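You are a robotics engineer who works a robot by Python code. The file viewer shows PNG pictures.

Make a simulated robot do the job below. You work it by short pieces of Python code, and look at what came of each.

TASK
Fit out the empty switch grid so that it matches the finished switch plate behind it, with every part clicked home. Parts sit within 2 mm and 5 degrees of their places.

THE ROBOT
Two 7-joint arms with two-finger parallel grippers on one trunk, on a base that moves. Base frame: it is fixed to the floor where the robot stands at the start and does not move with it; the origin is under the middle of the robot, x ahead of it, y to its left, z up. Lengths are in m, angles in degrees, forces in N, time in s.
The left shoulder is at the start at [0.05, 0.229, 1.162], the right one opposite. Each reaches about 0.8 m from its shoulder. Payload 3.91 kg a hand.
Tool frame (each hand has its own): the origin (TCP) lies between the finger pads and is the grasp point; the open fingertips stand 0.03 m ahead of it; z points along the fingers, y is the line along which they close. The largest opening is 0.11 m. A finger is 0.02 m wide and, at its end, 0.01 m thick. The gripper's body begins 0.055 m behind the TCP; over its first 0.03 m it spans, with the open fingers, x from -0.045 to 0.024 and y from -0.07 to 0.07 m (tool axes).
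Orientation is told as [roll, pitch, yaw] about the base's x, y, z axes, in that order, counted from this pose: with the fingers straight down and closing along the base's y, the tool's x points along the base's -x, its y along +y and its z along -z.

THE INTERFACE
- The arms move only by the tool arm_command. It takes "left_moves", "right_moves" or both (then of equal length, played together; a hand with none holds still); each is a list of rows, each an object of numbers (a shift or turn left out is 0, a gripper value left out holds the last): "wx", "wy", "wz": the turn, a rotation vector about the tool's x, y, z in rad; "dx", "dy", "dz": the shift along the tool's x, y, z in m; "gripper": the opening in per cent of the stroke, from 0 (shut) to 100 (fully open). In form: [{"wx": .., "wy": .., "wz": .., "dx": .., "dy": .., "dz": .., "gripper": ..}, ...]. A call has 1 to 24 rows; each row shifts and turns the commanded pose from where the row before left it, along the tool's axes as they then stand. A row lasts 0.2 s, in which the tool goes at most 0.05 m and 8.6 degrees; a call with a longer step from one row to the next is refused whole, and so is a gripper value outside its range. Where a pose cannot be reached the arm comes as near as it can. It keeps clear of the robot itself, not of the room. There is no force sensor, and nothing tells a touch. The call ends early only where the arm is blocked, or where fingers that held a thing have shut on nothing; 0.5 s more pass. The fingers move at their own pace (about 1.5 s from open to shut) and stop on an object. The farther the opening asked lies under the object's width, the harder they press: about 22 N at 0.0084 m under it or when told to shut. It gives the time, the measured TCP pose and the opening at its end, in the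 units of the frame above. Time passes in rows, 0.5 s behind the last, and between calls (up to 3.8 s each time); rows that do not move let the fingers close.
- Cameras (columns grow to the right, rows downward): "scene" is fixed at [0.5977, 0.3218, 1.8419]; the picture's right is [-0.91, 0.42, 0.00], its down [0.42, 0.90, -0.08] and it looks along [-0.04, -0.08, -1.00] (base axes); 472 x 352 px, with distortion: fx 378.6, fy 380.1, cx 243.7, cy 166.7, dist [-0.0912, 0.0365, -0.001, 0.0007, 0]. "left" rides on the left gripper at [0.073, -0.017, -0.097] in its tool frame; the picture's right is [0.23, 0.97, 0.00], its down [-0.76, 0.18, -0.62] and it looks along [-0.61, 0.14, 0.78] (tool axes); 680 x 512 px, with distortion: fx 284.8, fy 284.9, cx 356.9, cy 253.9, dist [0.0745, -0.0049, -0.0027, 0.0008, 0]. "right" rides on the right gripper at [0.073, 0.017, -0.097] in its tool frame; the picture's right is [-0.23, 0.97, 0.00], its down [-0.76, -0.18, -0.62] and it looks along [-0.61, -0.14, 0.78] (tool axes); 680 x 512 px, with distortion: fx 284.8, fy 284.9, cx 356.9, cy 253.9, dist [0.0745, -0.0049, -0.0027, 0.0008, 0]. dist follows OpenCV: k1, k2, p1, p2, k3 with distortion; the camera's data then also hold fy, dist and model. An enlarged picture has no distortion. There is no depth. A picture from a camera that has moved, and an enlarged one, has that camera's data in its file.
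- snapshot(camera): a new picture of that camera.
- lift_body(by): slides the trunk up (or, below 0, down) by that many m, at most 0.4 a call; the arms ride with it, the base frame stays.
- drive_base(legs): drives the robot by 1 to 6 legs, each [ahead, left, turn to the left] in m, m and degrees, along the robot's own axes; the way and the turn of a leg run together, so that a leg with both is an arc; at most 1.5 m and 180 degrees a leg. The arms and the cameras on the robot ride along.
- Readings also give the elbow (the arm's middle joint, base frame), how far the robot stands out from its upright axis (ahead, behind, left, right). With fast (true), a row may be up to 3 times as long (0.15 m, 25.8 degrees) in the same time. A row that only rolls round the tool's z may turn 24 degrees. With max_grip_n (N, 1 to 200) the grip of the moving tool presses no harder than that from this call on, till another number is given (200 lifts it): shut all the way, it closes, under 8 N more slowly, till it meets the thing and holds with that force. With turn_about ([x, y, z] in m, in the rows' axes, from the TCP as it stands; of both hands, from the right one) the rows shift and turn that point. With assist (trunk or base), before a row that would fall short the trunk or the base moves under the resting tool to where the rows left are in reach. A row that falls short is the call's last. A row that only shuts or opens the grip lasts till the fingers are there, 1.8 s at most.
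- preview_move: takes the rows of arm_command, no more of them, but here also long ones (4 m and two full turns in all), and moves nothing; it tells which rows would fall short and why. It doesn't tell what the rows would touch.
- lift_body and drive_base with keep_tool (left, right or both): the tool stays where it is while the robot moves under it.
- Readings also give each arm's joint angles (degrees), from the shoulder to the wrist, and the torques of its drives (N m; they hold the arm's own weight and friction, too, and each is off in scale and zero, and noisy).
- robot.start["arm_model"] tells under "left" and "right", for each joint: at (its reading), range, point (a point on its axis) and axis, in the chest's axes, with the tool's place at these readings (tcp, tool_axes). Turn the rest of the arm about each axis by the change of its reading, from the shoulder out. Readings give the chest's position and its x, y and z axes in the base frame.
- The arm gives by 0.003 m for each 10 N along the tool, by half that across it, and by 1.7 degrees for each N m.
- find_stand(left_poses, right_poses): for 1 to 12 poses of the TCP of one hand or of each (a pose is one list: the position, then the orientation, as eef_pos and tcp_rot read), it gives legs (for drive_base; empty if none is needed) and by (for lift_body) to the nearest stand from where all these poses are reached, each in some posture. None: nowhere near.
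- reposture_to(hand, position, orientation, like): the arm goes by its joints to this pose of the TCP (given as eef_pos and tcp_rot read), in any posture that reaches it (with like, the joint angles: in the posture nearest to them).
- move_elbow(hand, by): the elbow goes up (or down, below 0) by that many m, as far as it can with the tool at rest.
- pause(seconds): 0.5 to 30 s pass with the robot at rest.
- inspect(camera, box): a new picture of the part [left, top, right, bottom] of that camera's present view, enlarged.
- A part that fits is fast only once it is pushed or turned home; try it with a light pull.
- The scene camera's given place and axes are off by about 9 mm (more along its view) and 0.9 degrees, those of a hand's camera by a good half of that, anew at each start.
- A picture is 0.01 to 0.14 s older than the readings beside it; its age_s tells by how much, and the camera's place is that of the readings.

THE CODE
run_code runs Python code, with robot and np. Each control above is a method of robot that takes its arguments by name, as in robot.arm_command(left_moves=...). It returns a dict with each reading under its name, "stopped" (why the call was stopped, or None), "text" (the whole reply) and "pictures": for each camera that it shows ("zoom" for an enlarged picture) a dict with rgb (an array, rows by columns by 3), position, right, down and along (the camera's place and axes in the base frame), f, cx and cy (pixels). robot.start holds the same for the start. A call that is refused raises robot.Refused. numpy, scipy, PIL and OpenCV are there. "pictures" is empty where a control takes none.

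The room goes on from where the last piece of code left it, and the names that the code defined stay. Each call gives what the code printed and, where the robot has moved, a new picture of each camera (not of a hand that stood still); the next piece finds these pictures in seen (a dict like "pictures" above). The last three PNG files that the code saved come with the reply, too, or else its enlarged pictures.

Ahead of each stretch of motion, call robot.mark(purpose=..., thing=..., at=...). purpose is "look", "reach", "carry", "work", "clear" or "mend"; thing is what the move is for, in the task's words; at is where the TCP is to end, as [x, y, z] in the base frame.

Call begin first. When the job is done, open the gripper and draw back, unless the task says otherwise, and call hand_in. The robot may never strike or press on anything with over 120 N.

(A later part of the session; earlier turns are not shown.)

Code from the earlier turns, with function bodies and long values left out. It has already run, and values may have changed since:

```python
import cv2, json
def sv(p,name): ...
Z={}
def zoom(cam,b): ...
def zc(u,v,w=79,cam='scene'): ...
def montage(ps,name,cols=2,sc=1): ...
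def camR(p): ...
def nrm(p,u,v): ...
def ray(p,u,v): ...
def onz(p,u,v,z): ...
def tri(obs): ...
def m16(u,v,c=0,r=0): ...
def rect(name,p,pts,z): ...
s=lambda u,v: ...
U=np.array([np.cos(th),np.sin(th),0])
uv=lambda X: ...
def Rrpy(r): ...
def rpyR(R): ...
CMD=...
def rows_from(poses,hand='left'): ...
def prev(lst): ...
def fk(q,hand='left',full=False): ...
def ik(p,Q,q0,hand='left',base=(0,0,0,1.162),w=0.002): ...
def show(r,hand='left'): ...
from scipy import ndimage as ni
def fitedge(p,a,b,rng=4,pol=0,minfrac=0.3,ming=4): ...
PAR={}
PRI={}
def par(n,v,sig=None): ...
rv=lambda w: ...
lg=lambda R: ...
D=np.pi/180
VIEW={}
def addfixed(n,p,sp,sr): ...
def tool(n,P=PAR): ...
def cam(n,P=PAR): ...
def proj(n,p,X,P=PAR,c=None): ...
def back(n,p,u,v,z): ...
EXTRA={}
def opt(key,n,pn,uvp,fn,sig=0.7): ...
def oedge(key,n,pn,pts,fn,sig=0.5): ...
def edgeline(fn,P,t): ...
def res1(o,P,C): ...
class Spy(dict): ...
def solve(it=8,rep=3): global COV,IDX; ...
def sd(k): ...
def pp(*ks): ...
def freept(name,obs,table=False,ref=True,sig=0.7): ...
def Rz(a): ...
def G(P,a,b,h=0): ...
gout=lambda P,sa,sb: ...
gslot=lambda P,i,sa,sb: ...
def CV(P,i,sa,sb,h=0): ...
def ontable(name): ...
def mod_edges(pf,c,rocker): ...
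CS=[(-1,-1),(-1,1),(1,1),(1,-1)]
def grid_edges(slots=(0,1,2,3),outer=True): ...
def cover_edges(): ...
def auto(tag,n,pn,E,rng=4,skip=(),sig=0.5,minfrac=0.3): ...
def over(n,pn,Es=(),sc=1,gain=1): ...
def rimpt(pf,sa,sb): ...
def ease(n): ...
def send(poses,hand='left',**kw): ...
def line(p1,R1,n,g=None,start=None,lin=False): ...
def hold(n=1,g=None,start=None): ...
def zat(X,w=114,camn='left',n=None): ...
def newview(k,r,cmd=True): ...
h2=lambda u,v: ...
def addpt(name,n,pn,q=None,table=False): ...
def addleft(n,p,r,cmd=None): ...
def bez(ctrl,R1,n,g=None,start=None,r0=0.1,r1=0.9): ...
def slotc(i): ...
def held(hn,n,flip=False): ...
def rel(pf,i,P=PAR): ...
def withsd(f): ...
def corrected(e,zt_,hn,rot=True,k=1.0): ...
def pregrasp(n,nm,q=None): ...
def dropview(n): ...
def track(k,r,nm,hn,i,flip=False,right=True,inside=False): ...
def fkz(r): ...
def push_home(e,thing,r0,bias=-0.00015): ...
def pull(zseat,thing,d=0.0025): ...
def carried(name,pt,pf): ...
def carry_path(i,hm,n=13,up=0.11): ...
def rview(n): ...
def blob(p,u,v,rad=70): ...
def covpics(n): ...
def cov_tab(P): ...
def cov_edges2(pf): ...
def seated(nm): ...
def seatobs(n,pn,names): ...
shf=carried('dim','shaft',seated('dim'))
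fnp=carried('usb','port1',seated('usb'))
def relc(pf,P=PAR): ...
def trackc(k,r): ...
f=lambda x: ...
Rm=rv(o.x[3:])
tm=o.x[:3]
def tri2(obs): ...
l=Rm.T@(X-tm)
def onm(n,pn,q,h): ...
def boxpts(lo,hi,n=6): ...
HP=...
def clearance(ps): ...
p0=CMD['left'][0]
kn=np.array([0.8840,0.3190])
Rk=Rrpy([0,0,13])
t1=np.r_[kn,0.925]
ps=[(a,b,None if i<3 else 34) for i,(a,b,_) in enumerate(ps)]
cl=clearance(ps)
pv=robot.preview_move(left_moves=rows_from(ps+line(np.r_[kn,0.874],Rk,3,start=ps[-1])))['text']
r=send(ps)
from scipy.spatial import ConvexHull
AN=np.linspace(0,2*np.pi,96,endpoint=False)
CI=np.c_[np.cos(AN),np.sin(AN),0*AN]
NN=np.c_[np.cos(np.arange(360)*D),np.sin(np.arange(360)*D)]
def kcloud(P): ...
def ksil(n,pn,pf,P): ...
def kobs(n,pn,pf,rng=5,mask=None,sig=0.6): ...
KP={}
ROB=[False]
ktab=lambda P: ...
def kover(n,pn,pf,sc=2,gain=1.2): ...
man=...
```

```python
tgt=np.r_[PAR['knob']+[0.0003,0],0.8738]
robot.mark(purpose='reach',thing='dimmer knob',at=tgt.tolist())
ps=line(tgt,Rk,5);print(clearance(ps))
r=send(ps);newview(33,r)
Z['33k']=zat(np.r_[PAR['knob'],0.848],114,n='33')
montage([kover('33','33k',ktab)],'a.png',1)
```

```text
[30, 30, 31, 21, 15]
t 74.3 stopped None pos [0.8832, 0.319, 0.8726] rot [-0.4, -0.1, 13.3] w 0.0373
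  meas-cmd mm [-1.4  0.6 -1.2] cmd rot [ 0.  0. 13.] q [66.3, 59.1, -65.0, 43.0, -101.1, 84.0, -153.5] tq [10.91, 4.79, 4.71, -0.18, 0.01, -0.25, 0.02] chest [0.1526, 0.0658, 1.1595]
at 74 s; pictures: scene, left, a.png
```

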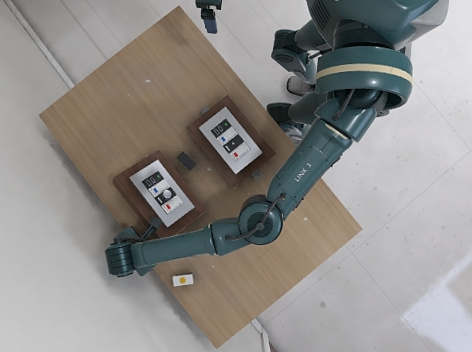

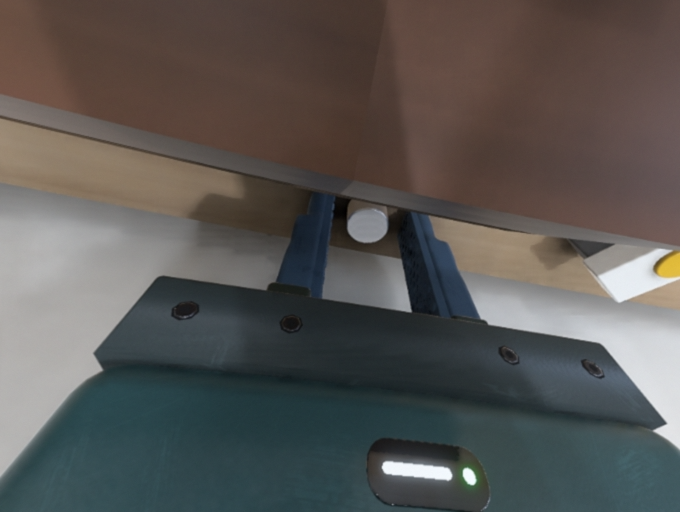

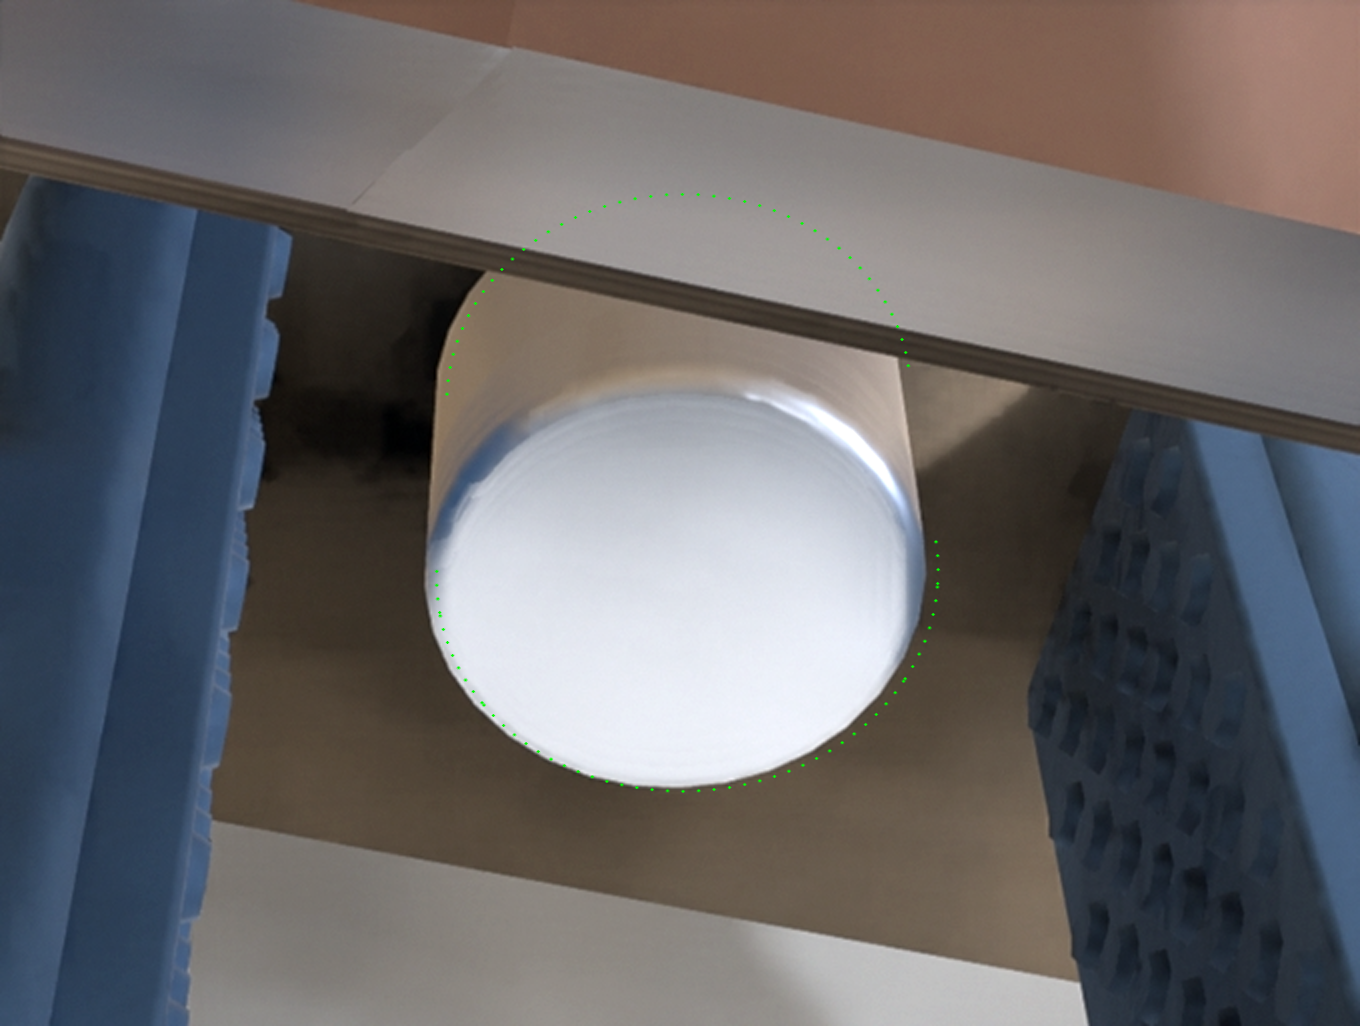

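```python
mk=lambda p:p[:,1]>140+(p[:,0]-243)*0.21+6
for rng in(9,2):kobs('33','33k',ktab,rng,mask=mk);ROB[0]=rng<5;solve(4,rep=5)
pp('knob','kdim');R,t=tool('33');hm=R.T@(np.r_[PAR['knob'],PAR['zt']]-t);ax=R.T@[0,0,1];print(hm,ax,(t-CMD['left'][0])*1000,rpyR(R))
assert abs(hm[0])<0.002 and abs(hm[1])<0.002
hm[1]=0;sh=shf(PAR);print('shaft',sh)
Rg=Rrpy([0,0,90+PAR['grid'][3]/D])@rv([0,np.arcsin(ax[0]),0]);print(Rg@(ax*[1,0,1]))
tgt=sh+[0,0,0.005]-Rg@hm;p0=CMD['left'][0]
ps=bez([p0+[0,0,0.12],p0+[0,0,0.17],p0+[0,0,0.22],tgt+[0,0,0.09],tgt],Rg,20,r0=0.25,r1=0.93)
cl=clearance(ps);print(cl);print(np.array([x[0] for x in ps]).T.round(3))
pv=robot.preview_move(left_moves=rows_from(ps))['text'];print(pv)
assert min(cl[2:])>24 and 'every row' in pv
r=send(hold(1,0));assert 0.017<r['left_gripper_width']<0.023
robot.mark(purpose='carry',thing='dimmer knob',at=tgt.tolist())
r=send(ps);newview(34,r)
par('hk',np.r_[hm,0,-ax[0],0],[.0005,.0005,.0004,.4*D,.4*D,.01*D]);pf=held('hk','34')
Z['34k']=zat(pf(PAR)[1]+[0,0,.004],114,n='34');Z['34a']=zc(385,110,200,'left');Z['34b']=zc(365,215,170,'left')
montage([kover('34','34k',pf)],'a.png',1);montage([Z['34a'],Z['34b']],'b.png')
```

```text
n 1688 295 med 0.28 bad 0
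n 1688 295 med 0.28 bad 0
knob [884.32 318.3 ] +- [0.33 0.3 ]
kdim [10.54 15.97  1.05] +- [0.04 0.28 0.28]
[-0.0003 -0.0003  0.0343] [-0.0018 -0.0041 -1.    ] [-0.7418  0.1747 -0.6151] [-0.2333 -0.1023 13.233 ]
shaft [0.5645 0.1828 0.906 ]
[-0.  0.  1.]
[17, 23, 31, 31, 30, 34, 40, 43, 57, 62, 57, 51, 49, 53, 62, 79, 92, 96, 95, 94]
[[0.885 0.885 0.885 0.884 0.884 0.88  0.868 0.841 0.807 0.771 0.736 0.701 0.669 0.639 0.614 0.592 0.577 0.568 0.565 0.565]
 [0.318 0.318 0.318 0.318 0.318 0.317 0.311 0.3   0.285 0.27  0.255 0.241 0.227 0.214 0.203 0.194 0.187 0.184 0.182 0.182]
 [0.878 0.888 0.905 0.928 0.955 0.985 1.016 1.037 1.045 1.045 1.042 1.035 1.025 1.014 1.002 0.988 0.973 0.959 0.949 0.945]]
every row is in reach
t 75.0 stopped None pos [0.883, 0.3191, 0.8751] rot [-0.3, 0.0, 12.8] w 0.0202
  meas-cmd mm [-1.6  0.7  1.3] cmd rot [ 0.  0. 13.] q [66.3, 59.2, -65.0, 43.1, -101.1, 84.1, -153.9] tq [11.54, 5.32, 4.42, 0.28, -0.03, -0.14, 0.08] chest [0.1527, 0.0658, 1.1595]
t 79.4 stopped None pos [0.5639, 0.1822, 0.9442] rot [0.1, -0.1, 102.9] w 0.0201
  meas-cmd mm [-0.7 -0.2 -1.2] cmd rot [  0.    -0.1  102.89] q [60.3, 86.1, -65.7, 138.1, -95.3, 87.8, 6.0] tq [4.63, 4.5, 5.38, -0.23, -0.02, -0.25, 0.09] chest [0.1526, 0.0658, 1.1595]
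at 79 s; pictures: scene, left, a.png, b.png
```

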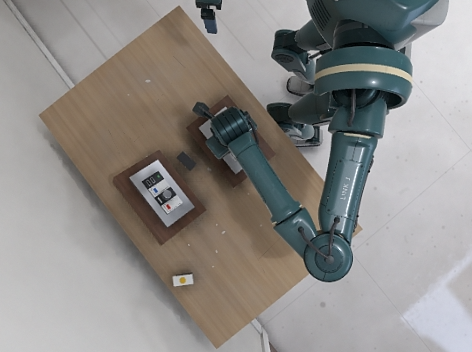

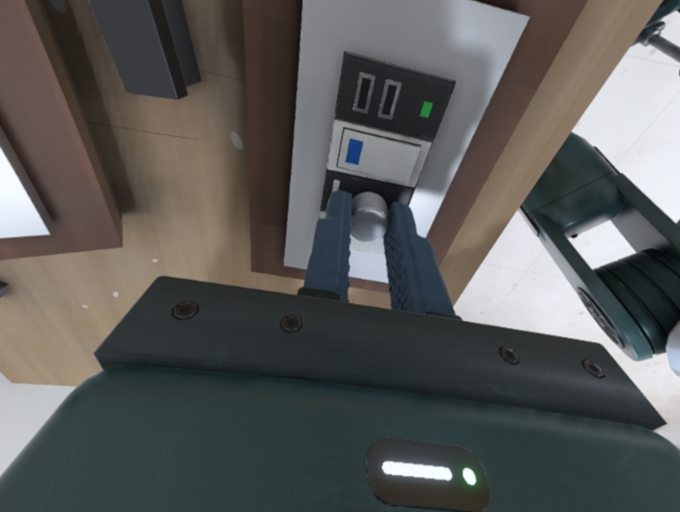

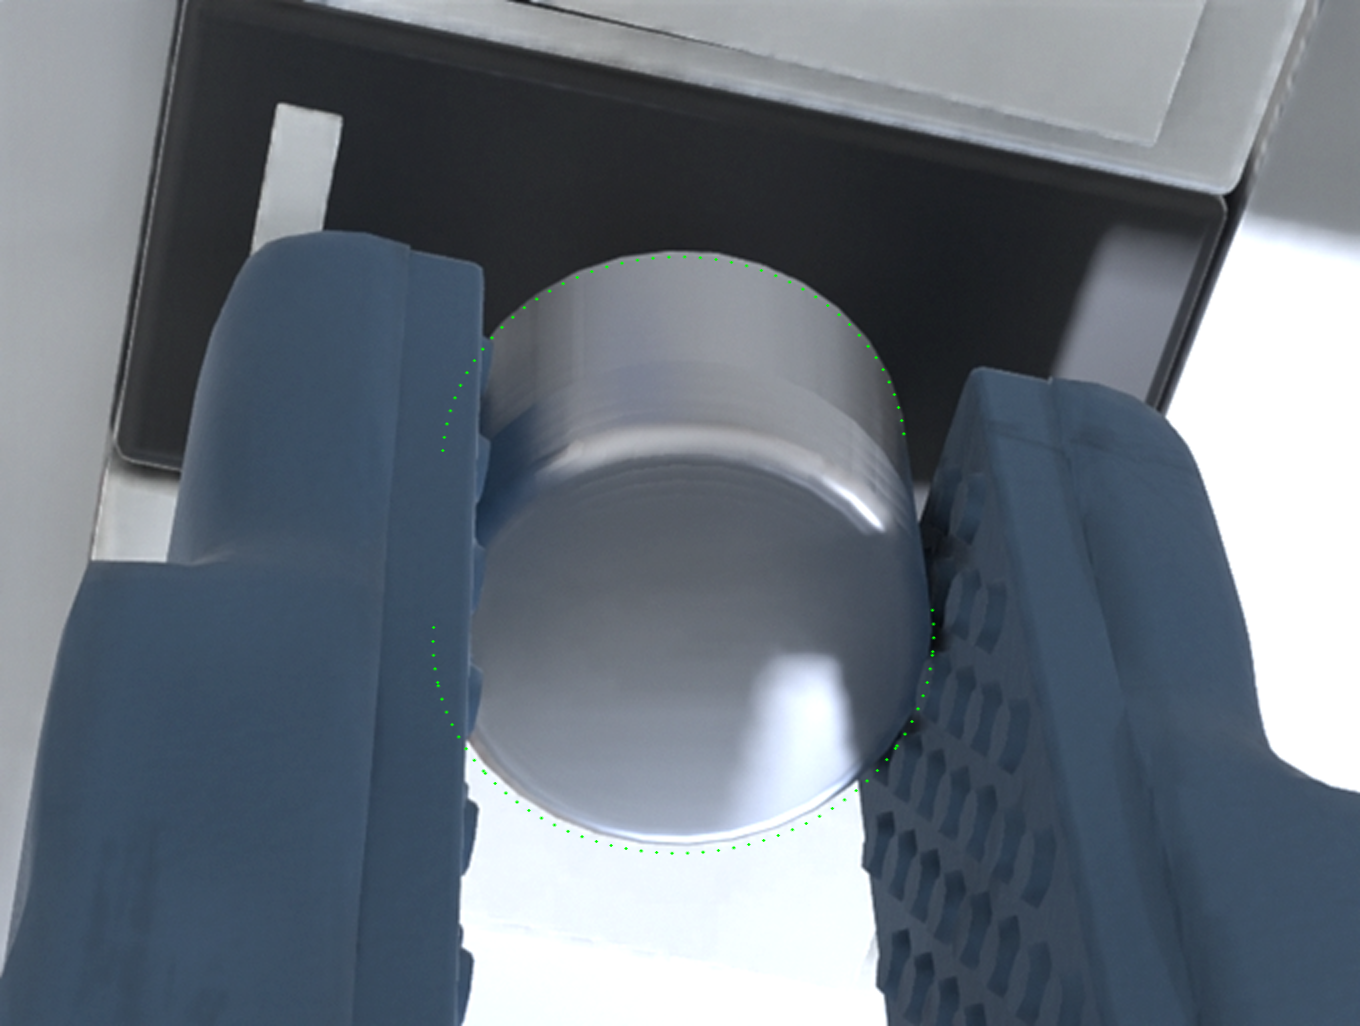

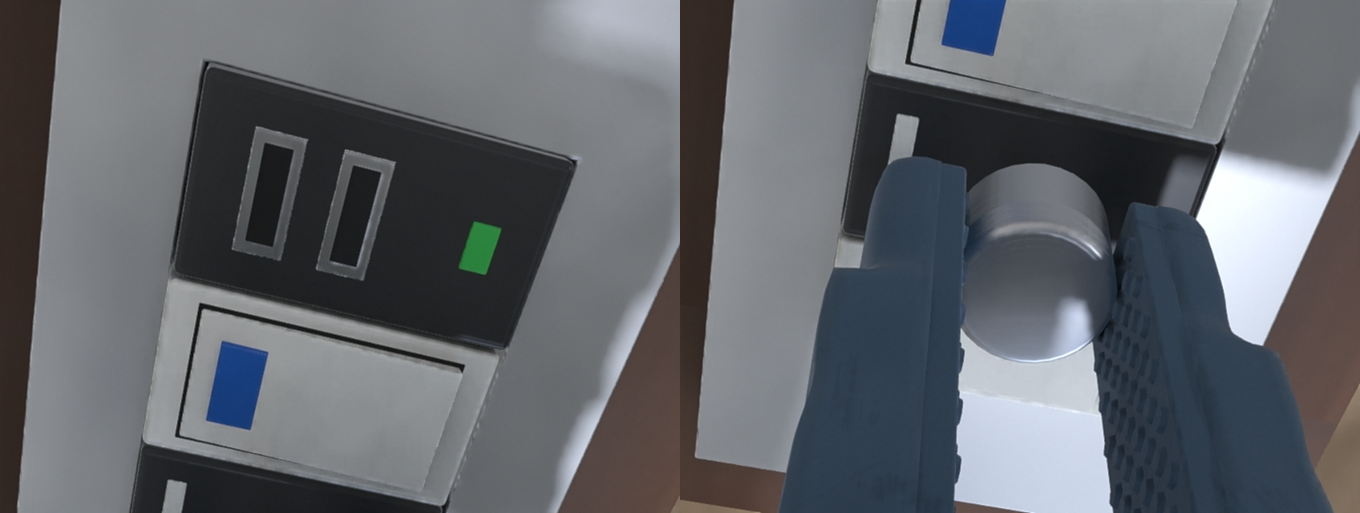

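```python
seatobs('34','34a',['usb','blue']);opt('sport','34','34a',blob(Z['34a'],270,193),fnp,1)
for q,sa,sb in [((199,302),1,-1),((176,436),1,1),((464,365),-1,-1)]:opt(('blue','rim',sa,sb),'34','34a',q,rimpt(seated('blue'),sa,sb),1.5)
for j,(q8,q34,q28) in enumerate([((383,400),(277,103),(237,203)),((437,409),(343,115),(256,206))]):
    nm='dc%d'%j;par(nm,back('8',Z['8m'],*h2(*q8),PAR['dimm'][2]));opt(nm,'8','8m',h2(*q8),lambda P,nm=nm:P[nm],1)
    EXTRA[nm]=lambda P,nm=nm:(P[nm][2]-P['dimm'][2])/0.0001
    opt(nm,'34','34k',h2(*q34),carried('dim',nm,seated('dim')),1.2);opt(nm,'28','28b',q28,carried('dim',nm,seated('dim')),1.2)
par('scov',[0,0,0.008,0,0,0],[.0005]*3+[.4*D]*3)
def cseat(P):Q=Rz(P['grid'][3]);return Q@rv(P['scov'][3:]),P['grid'][:3]+Q@P['scov'][:3]
def cs_edges():
    pt=lambda P,i,s:cseat(P)[1]+cseat(P)[0]@np.array([s[0]*P['cdim'][2*i],s[1]*P['cdim'][2*i+1],0])
    return {('cs',k):(lambda P,k=k:(pt(P,0,CS[k]),pt(P,0,CS[(k+1)%4]))) for k in range(4)}
solve(3,rep=5)
auto('cs','S','32S',cs_edges(),2,sig=.8)
mk=lambda p:(p[:,0]>250)&((p[:,1]<235)|(p[:,1]>392))
for rng in(6,2):
    ROB[0]=rng<5;kobs('34','34k',pf,rng,mask=mk)
    for pn in('34a','34b'):auto('cs','34',pn,cs_edges(),4,sig=.8)
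    solve(4,rep=4)
def relk(pf):
    R,t=pf(PAR);Q=Rz(PAR['grid'][3]);z=Q.T@R[:,2];return np.r_[Q.T@(t-shf(PAR))*1000,-z[1]/D,z[0]/D,0]
e=withsd(lambda:relk(pf));pp('hk','scov','kdim');print((tool('34')[1]-CMD['left'][0])*1000,rpyR(tool('34')[0]), 'shaft in module',1000*Rz(PAR['dim'][2]).T@(PAR['shaft']-np.r_[PAR['dim'][:2],PAR['zt']]))
montage([kover('34','34k',pf,1),over('34','34a',[cs_edges()])],'a.png')
```

```text
n 1732 319 med 0.29 bad 0
n 1789 319 med 0.28 bad 1
   (('usb', ('bd', 0, -1, -1)), 'RR', 'RRu') [3.9 4. ]
n 1792 319 med 0.27 bad 1
   (('usb', ('bd', 0, -1, -1)), 'RR', 'RRu') [3.9 4. ]
[-0.38 -0.27  3.44 -0.04  0.25  0.  ] +- [0.15 0.35 0.63 0.4  0.37 0.  ]
hk [-0.28  0.03 34.64 -3.2   1.86 -0.  ] +- [0.2  0.11 0.33 6.32 6.78 0.17]
scov [-0.02  0.07  8.35 -2.55 -1.14 -0.45] +- [0.13 0.22 0.46 6.3  6.81 1.74]
kdim [10.55 15.73  1.  ] +- [0.04 0.25 0.28]
[-0.259  -0.3316 -0.927 ] [  0.0675  -0.0671 102.9076] shaft in module [-0.0373 -0.1402 45.0759]
at 79 s; pictures: a.png
```

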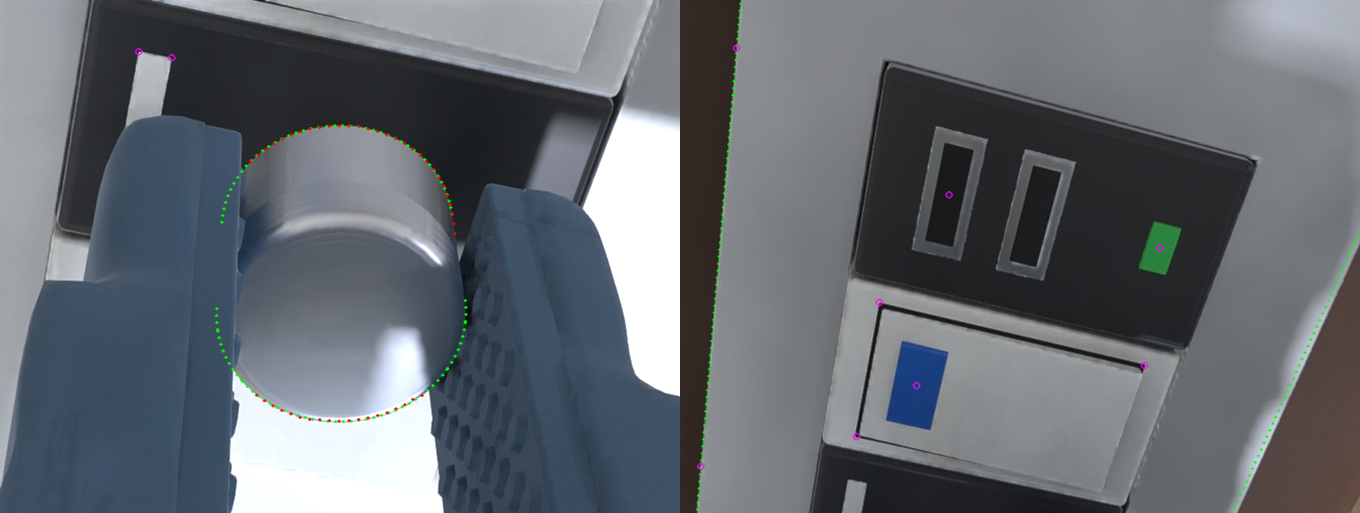

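```python
Z['34c']=zc(480,50,130,'left');Z['34d']=zc(300,255,114,'left');Z['34R']=zc(590,60,150,'right')
VIEW['R32']=dict(kind='f',R=VIEW['RR']['R'],t=VIEW['RR']['t']);par('vR32',PAR['vRR'],[.001]*3+[.1*D]*3)
VIEW['R34']=dict(kind='f',R=VIEW['RR']['R'],t=VIEW['RR']['t']);par('vR34',PAR['vRR'],[.001]*3+[.1*D]*3)
montage([over('34','34c',[cs_edges()]),over('34','34d',[cs_edges()]),over('R32','32R',[cs_edges()]),over('R34','34R',[cs_edges()])],'a.png');montage([over('S','32S',[cs_edges()],2)],'b.png',1)
```

```text
at 79 s; pictures: a.png, b.png
```

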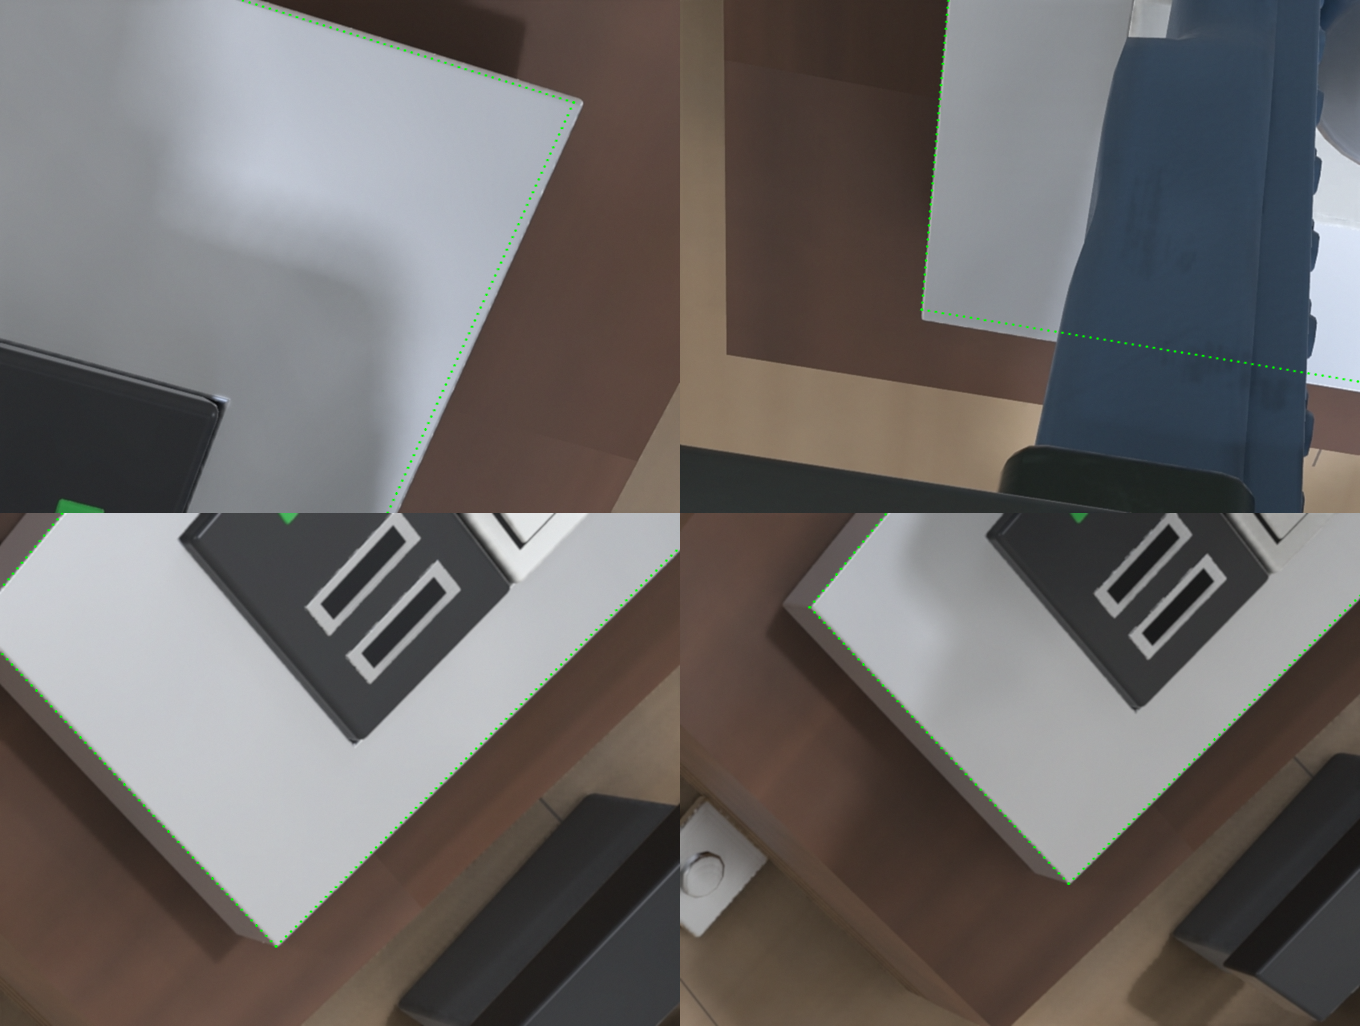

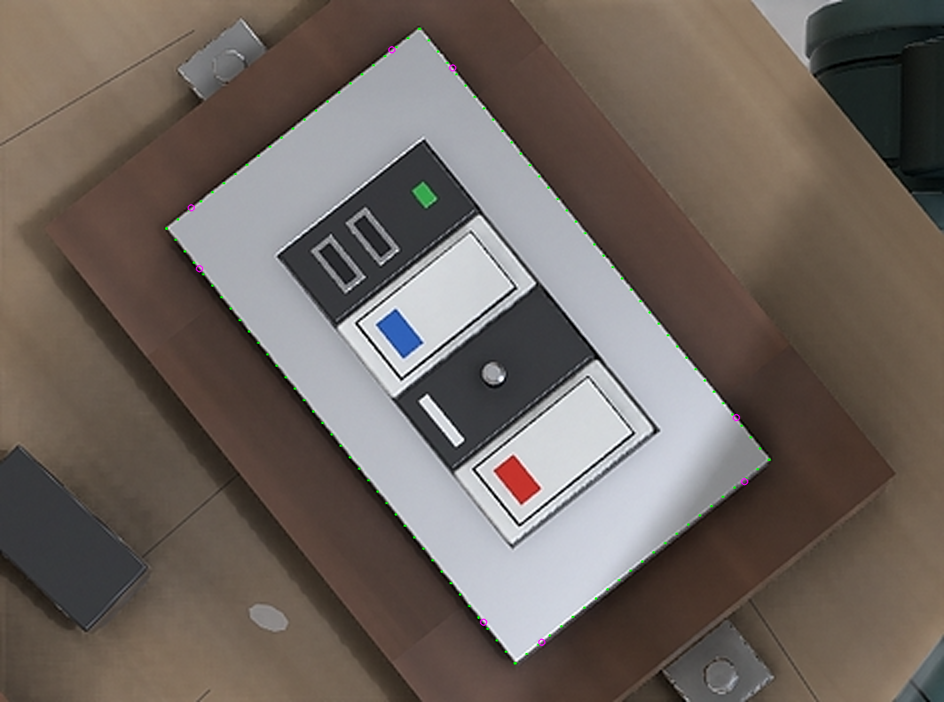

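```python
PRI['scov'][1][:]=[.001,.001,.003]+[2*D]*3
cpt=lambda i,sa,sb,h=0:(lambda P:cseat(P)[1]+cseat(P)[0]@np.array([sa*P['cdim'][2*i],sb*P['cdim'][2*i+1],h]))
opt('csa','34','34c',(583,103),cpt(0,-1,-1),2);opt('csb','34','34d',(242,319),cpt(0,1,1),2)
opt('sport','R32','32R',blob(Z['32R'],405,110),fnp,1);opt('sport','R34','34R',blob(Z['34R'],499,94),fnp,1)
solve(4,rep=5)
for rng in(4,2):
    for n,pn in[('34','34a'),('34','34b'),('34','34c'),('34','34d'),('R32','32R'),('R34','34R'),('S','32S')]:auto('cs',n,pn,cs_edges(),rng if n!='S' else 2,sig=.8,minfrac=.15,skip=[('cs',3)] if n=='34' else [])
    solve(4,rep=4)
pp('scov','cdim');print(PAR['scov'][3:]/D);e=withsd(lambda:relk(pf));print((tool('34')[1]-CMD['left'][0])*1000)
Q=Rz(PAR['grid'][3])
X=tri2([('34','34d',(46,354)),('S','b',(231,329))]);print('box top corner rel grid',1000*Q.T@(X-PAR['grid'][:3]))
X=tri2([('34','34d',(46,354)),('0','L2',(532,468))]);print('box top corner rel grid',1000*Q.T@(X-PAR['grid'][:3]))
print('model box top below cover top',1000*l[2], 'from right cam', 1000*Rm.T@(tri2([('RR','mR',(355,272)),('S','a',(219,30))])-tm))
montage([over('34','34c',[cs_edges()]),over('34','34d',[cs_edges()]),over('34','34a',[cs_edges()]),over('R34','34R',[cs_edges()])],'a.png')
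```

```text
n 1812 331 med 0.27 bad 0
n 1832 331 med 0.26 bad 1
   (('usb', ('bd', 0, -1, -1)), 'RR', 'RRu') [4. 4.]
n 1832 331 med 0.26 bad 1
   (('usb', ('bd', 0, -1, -1)), 'RR', 'RRu') [4. 4.]
scov [-0.17  0.2   9.83 -0.51 -0.46 -0.52] +- [0.1  0.14 0.28 2.17 2.77 1.26]
cdim [43.95 75.87 25.55 51.18] +- [0.05 0.08 0.04 0.06]
[-0.029  -0.0261 -0.0299]
[-0.36 -0.25  3.39 -0.03  0.25  0.  ] +- [0.15 0.35 0.61 0.4  0.37 0.  ]
[-0.2354 -0.3001 -0.9787]
box top corner rel grid [ 70.2514 100.0004  -3.8264]
box top corner rel grid [ 69.9925 100.1287  -4.0529]
model box top below cover top -12.230278608623234 from right cam [ -69.4326 -100.1561  -12.2812]
at 79 s; pictures: a.png
```

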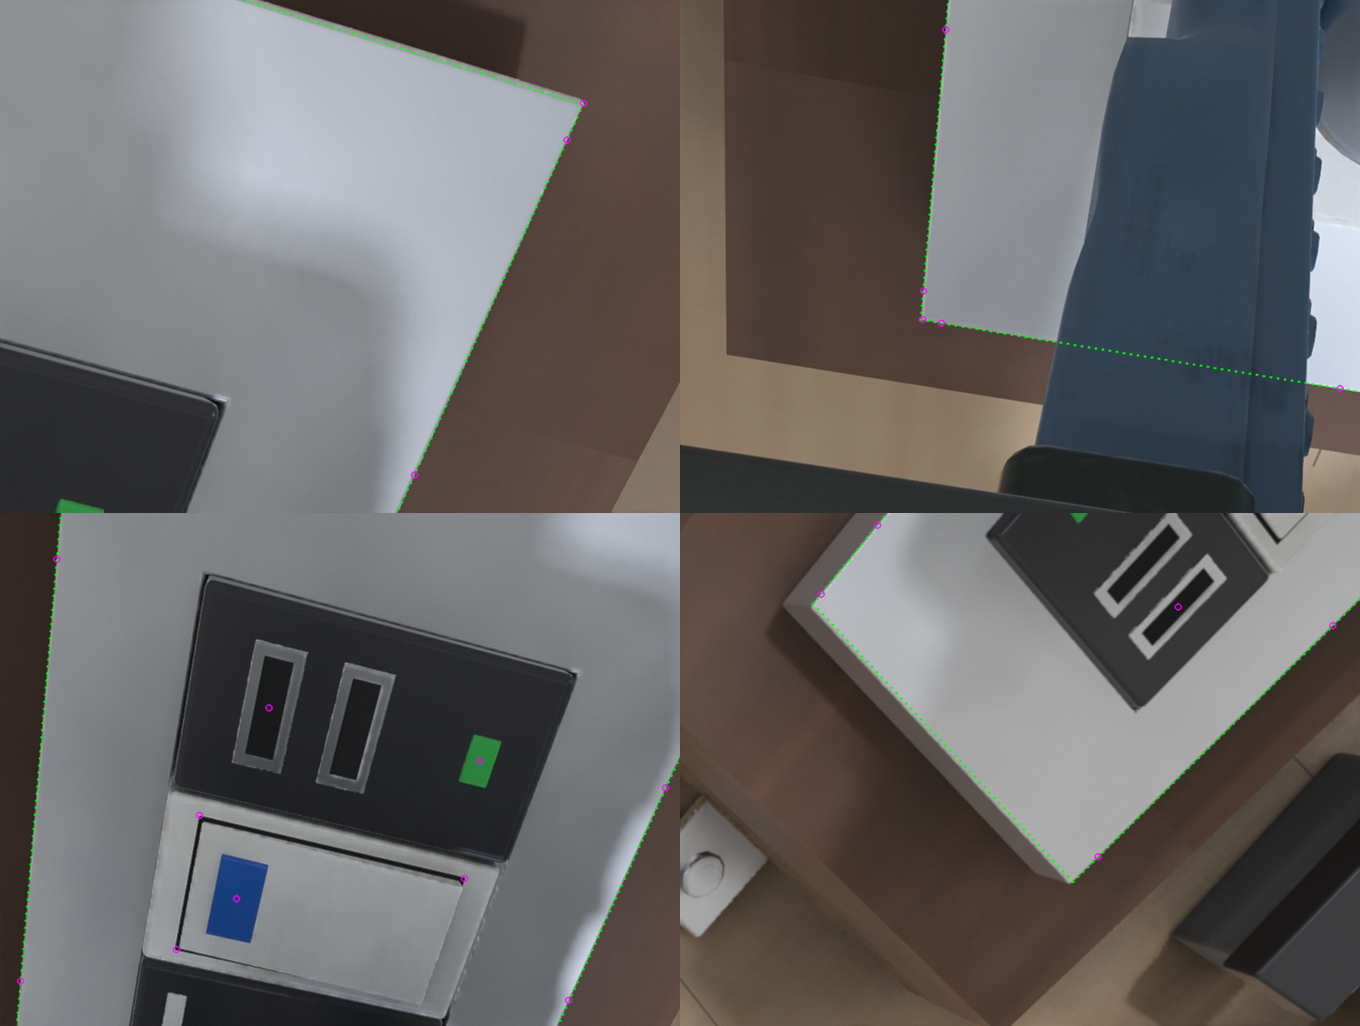

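```python
e2=np.array([-0.38,-0.25,e[2],0,0,0])
p1,R1=corrected(e2,1.0,'hk',rot=False);ps=line(p1,R1,1);ps+=line(p1-[0,0,0.0048],R1,3,start=ps[-1])
robot.mark(purpose='carry',thing='dimmer knob',at=ps[-1][0].tolist())
r=send(ps)
def trackk(k,r):
    n=str(k);newview(k,r,False);par('h'+n,PAR['hk'],[.0003,.0001,.002,.2*D,.5*D,.01*D]);pf=held('h'+n,n)
    Z[n+'k']=zat(pf(PAR)[1]+[0,0,.004],114,n=n);Z[n+'a']=zc(385,120,220,'left');Z[n+'c']=zc(490,55,140,'left');Z[n+'d']=zc(300,255,114,'left')
    seatobs(n,n+'a',['usb','blue']);solve(2,rep=99);opt('sport',n,n+'a',blob(Z[n+'a'],*proj(n,Z[n+'a'],fnp(PAR))),fnp,1)
    for rng in(6,2):
        ROB[0]=rng<5;kobs(n,n+'k',pf,rng,mask=mk)
        for x in 'acd':auto('cs',n,n+x,cs_edges(),rng+1,sig=.8,minfrac=.15,skip=[('cs',3)])
        solve(3,rep=4.5)
    e=withsd(lambda:relk(pf));pp('h'+n);print('tool',tool(n)[1],(tool(n)[1]-CMD['left'][0])*1000,rpyR(tool(n)[0]))
    montage([kover(n,n+'k',pf,1),over(n,n+'a',[cs_edges()])],'a.png');return e
e=trackk(35,r)
```

```text
t 80.5 stopped None pos [0.5644, 0.1825, 0.9375] rot [0.1, -0.1, 102.9] w 0.0201
  meas-cmd mm [-0.5 -0.2 -0.7] cmd rot [  0.    -0.1  102.89] q [59.4, 86.0, -66.4, 137.9, -96.4, 86.9, 6.0] tq [4.57, 4.81, 5.15, -0.05, -0.13, -0.22, 0.09] chest [0.1527, 0.0659, 1.1595]
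n 1848 343 med 0.28 bad 0
n 1908 343 med 0.29 bad 0
n 1900 343 med 0.27 bad 0
[-0.28  0.04 -3.13 -0.11  0.32  0.  ] +- [0.15 0.35 0.61 0.49 0.21 0.  ]
h35 [-0.33  0.04 34.76 -3.99  3.36 -0.  ] +- [0.18 0.07 0.39 3.4  8.45 0.17]
tool [0.5644 0.1823 0.938 ] [-0.4987 -0.389  -0.1932] [  0.0908  -0.0872 102.8725]
at 81 s; pictures: scene, left, a.png
```

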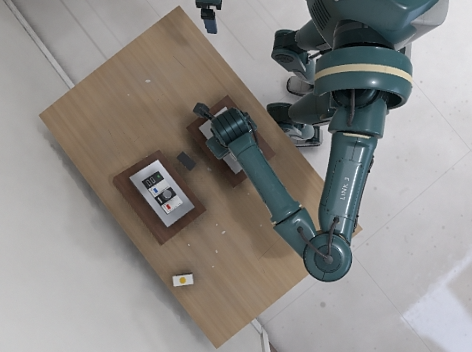

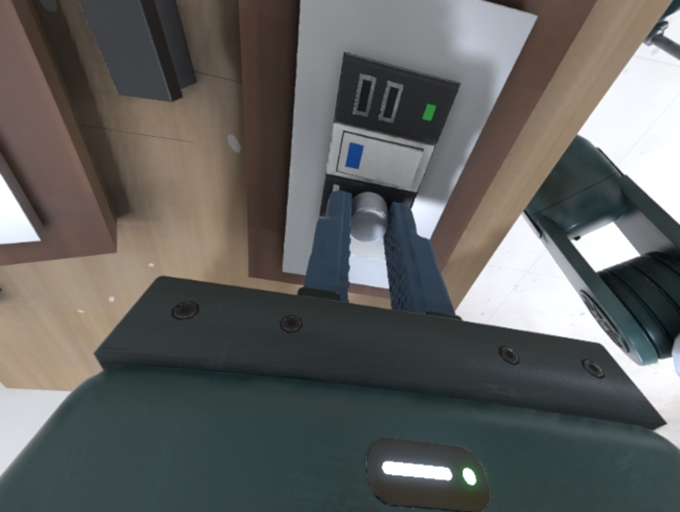

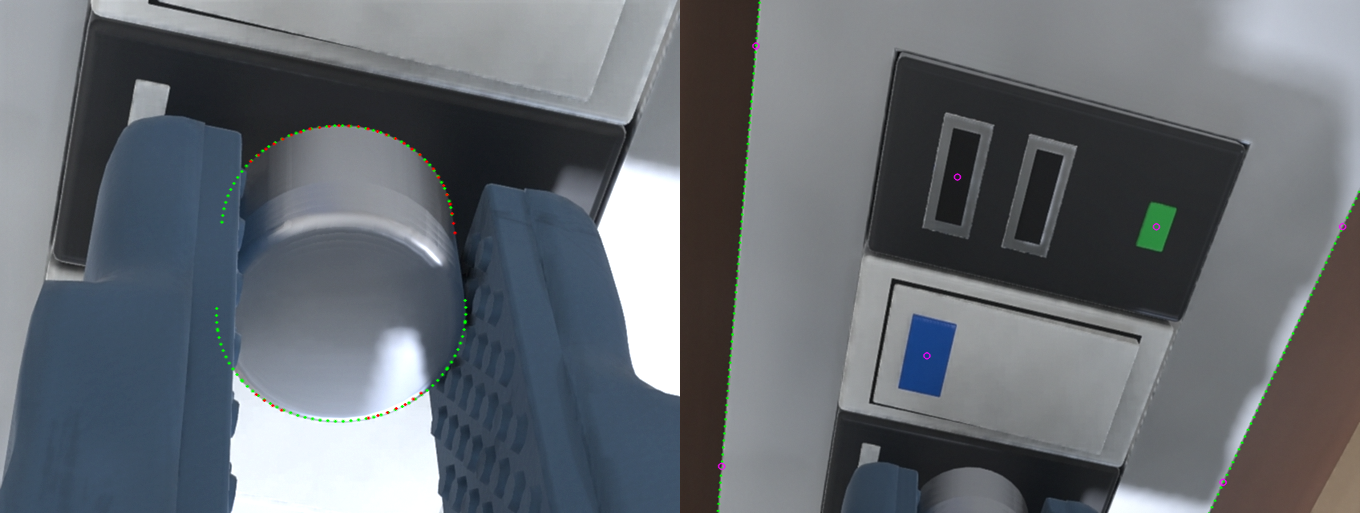

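```python
_dv=dropview
def dropview(n):
    _dv(n)
    for k in [k for k in EXTRA if isinstance(k,tuple) and k[1]==n]:EXTRA.pop(k)
dropview('35')
p0=CMD['left'][0]+0.00015*U;zseat=p0[2]-0.0055
robot.mark(purpose='work',thing='dimmer knob',at=[p0[0],p0[1],zseat])
r=send(line([p0[0],p0[1],zseat-0.0055],None,4,lin=True));e=trackk(36,r)
# the model's knob, fitted with the same shape
def kfit(x):return proj('S',Z['mS'],(kcloud(PAR)+[0,0.01268,x])@Rm.T+tm)
ims=[]
for x in(0.004,0.005,0.006):
    ims.append(kover('S','mS',lambda P:(Rm,tm+Rm@np.array([0,0.01268,x])),6,1)[870:1270,1360:1770])
montage(ims,'b.png',3)
```

```text
t 81.6 stopped None pos [0.5644, 0.1823, 0.9319] rot [-0.1, 0.1, 102.8] w 0.0202
  meas-cmd mm [-0.7 -0.5  4.7] cmd rot [  0.    -0.1  102.89] q [58.5, 85.9, -66.9, 137.7, -97.7, 85.9, 5.9] tq [2.63, 3.64, 3.09, -1.11, -0.19, -0.31, 0.07] chest [0.1526, 0.0648, 1.1603]
n 1848 343 med 0.27 bad 0
n 1908 343 med 0.28 bad 0
n 1898 343 med 0.27 bad 0
[-0.04  0.13 -8.17 -0.2   0.12  0.  ] +- [0.15 0.35 0.61 0.49 0.21 0.  ]
h36 [-0.41  0.02 34.06 -3.35  2.87 -0.  ] +- [0.18 0.07 0.39 3.39 8.47 0.17]
tool [0.5645 0.1824 0.9323] [-0.5442 -0.3703  5.0726] [ -0.0752   0.0398 102.8074]
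at 82 s; pictures: scene, left, a.png, b.png
```

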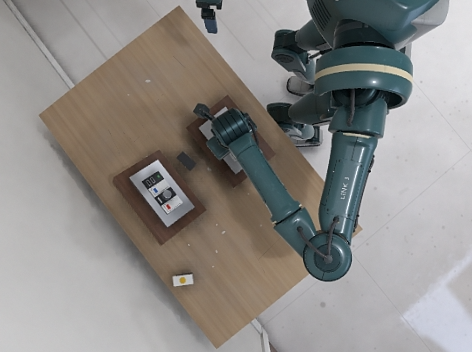

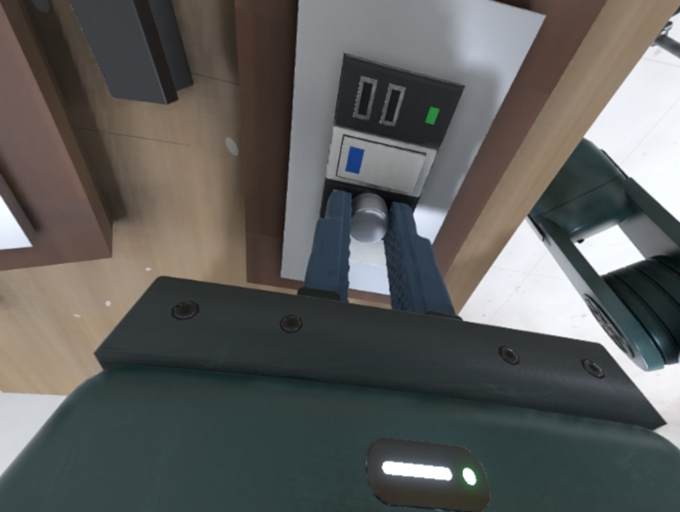

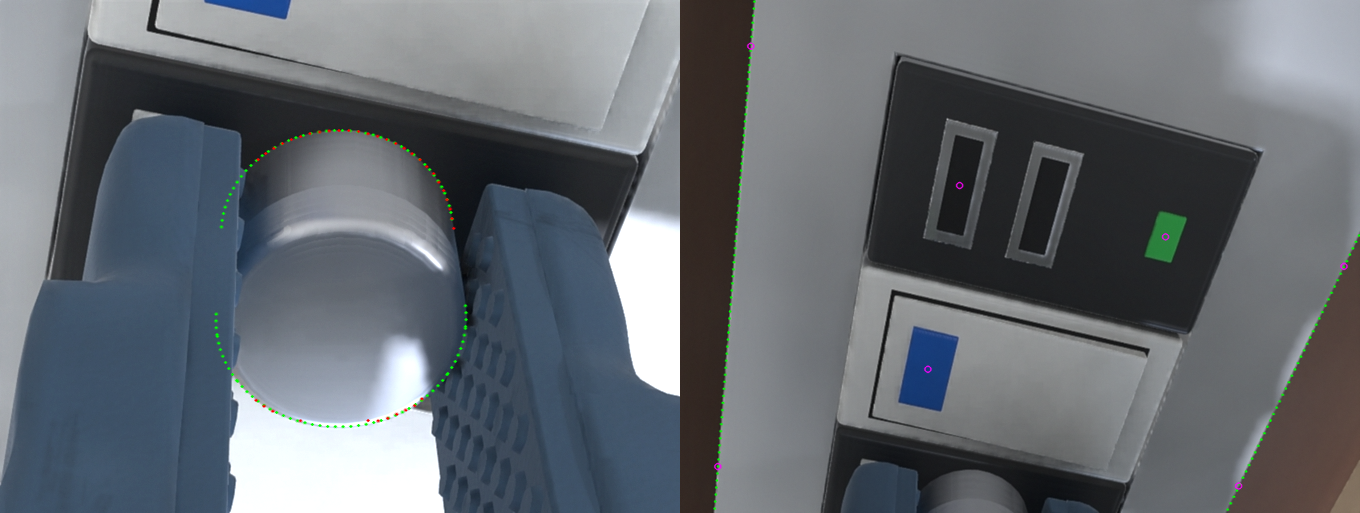

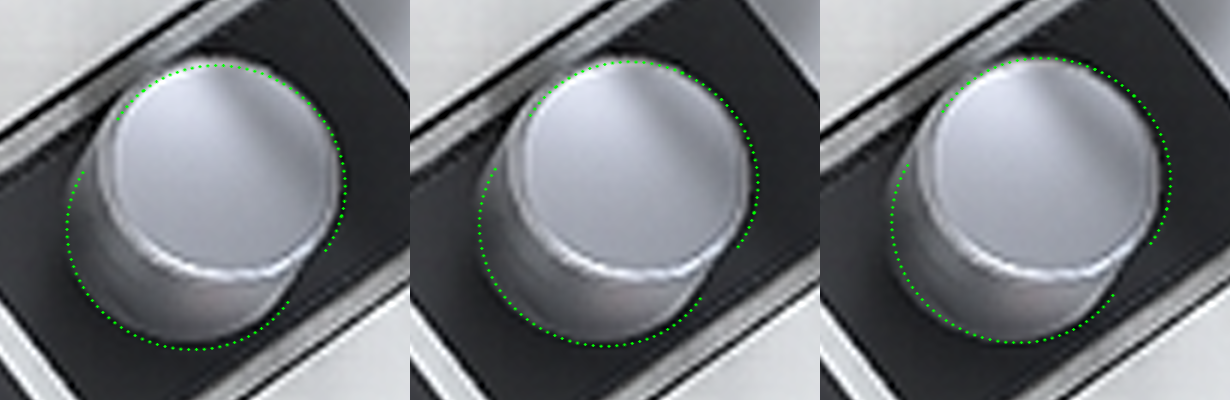

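```python
zseat=tool('36')[1][2];dropview('36')
r=pull(zseat,'dimmer knob',0.0027);e=trackk(37,r)
```

```text
t 82.4 stopped None pos [0.5653, 0.182, 0.9361] rot [0.0, 0.0, 102.8] w 0.0201
  meas-cmd mm [ 0.2 -0.8  1.1] cmd rot [  0.    -0.1  102.89] q [59.0, 86.0, -66.3, 137.8, -96.8, 86.6, 5.9] tq [5.33, 4.55, 5.72, -0.18, -0.02, -0.09, 0.07] chest [0.1527, 0.0646, 1.1606]
blob moved 251 363 246.96289700207777 358.586821015138 3369
n 1848 343 med 0.28 bad 0
n 1900 343 med 0.28 bad 0
n 1901 343 med 0.28 bad 0
[-0.23  0.44 -4.46 -0.01  0.23  0.  ] +- [0.15 0.36 0.62 0.5  0.21 0.  ]
h37 [-0.58  0.06 34.45 -2.61  0.93  0.  ] +- [0.18 0.08 0.41 3.43 8.61 0.17]
tool [0.5645 0.1824 0.9363] [-0.5426 -0.3177  1.3813] [  0.0762  -0.0475 102.8416]
at 82 s; pictures: scene, left, a.png
```

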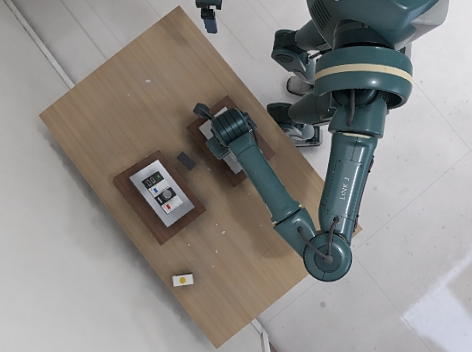

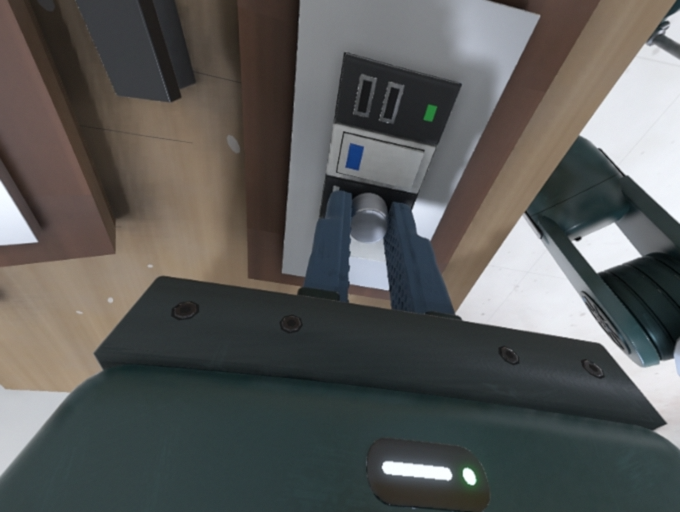

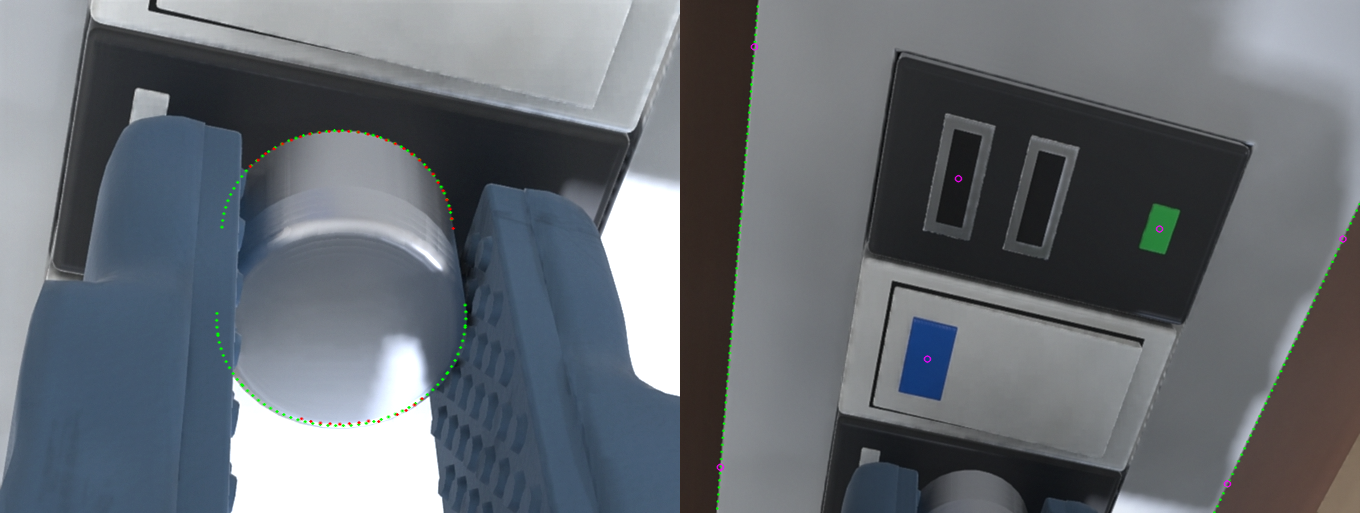

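```python
hk2=PAR['h37'].copy();hk2[:3]=[-0.00041,0.00002,0.03406];dropview('37')
PAR_hk_old=PAR['hk'].copy()
def trackk(k,r):
    n=str(k);newview(k,r,False);par('h'+n,hk2,[.0002,.0001,.001,.2*D,.5*D,.01*D]);pf=held('h'+n,n)
    Z[n+'k']=zat(pf(PAR)[1]+[0,0,.004],114,n=n);Z[n+'a']=zc(385,120,220,'left');Z[n+'c']=zc(490,55,140,'left');Z[n+'d']=zc(300,255,114,'left')
    seatobs(n,n+'a',['usb','blue']);solve(2,rep=99);opt('sport',n,n+'a',blob(Z[n+'a'],*proj(n,Z[n+'a'],fnp(PAR))),fnp,1)
    for rng in(6,2):
        ROB[0]=rng<5;kobs(n,n+'k',pf,rng,mask=mk)
        for x in 'acd':auto('cs',n,n+x,cs_edges(),rng+1,sig=.8,minfrac=.15,skip=[('cs',3)])
        solve(3,rep=4.5)
    e=withsd(lambda:relk(pf));pp('h'+n);print('tool',tool(n)[1],(tool(n)[1]-CMD['left'][0])*1000,rpyR(tool(n)[0]))
    montage([kover(n,n+'k',pf,1),over(n,n+'a',[cs_edges()])],'a.png');return e
tgt=CMD['left'][0]+[0,0,0.0115]
robot.mark(purpose='mend',thing='dimmer knob',at=tgt.tolist())
r=send(line(tgt,None,2));e=trackk(38,r)
```

```text
t 83.2 stopped None pos [0.5644, 0.1813, 0.9465] rot [0.0, 0.0, 102.8] w 0.0201
  meas-cmd mm [-0.7 -1.5  0. ] cmd rot [  0.    -0.1  102.89] q [60.2, 86.3, -65.0, 138.1, -94.8, 88.2, 5.8] tq [5.46, 3.5, 5.51, -0.75, -0.03, -0.06, 0.09] chest [0.1528, 0.0646, 1.1606]
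n 1848 343 med 0.28 bad 0
n 1908 343 med 0.28 bad 0
n 1907 343 med 0.27 bad 0
[-0.04  0.35  6.85 -0.07  0.19  0.  ] +- [0.15 0.34 0.59 0.49 0.21 0.  ]
h38 [-0.43  0.01 33.94 -3.08  2.63  0.  ] +- [0.14 0.07 0.34 3.39 8.4  0.17]
tool [0.5645 0.1826 0.9471] [-0.5221 -0.1873  0.6704] [  0.0177  -0.0794 102.8281]
at 83 s; pictures: scene, left, a.png
```

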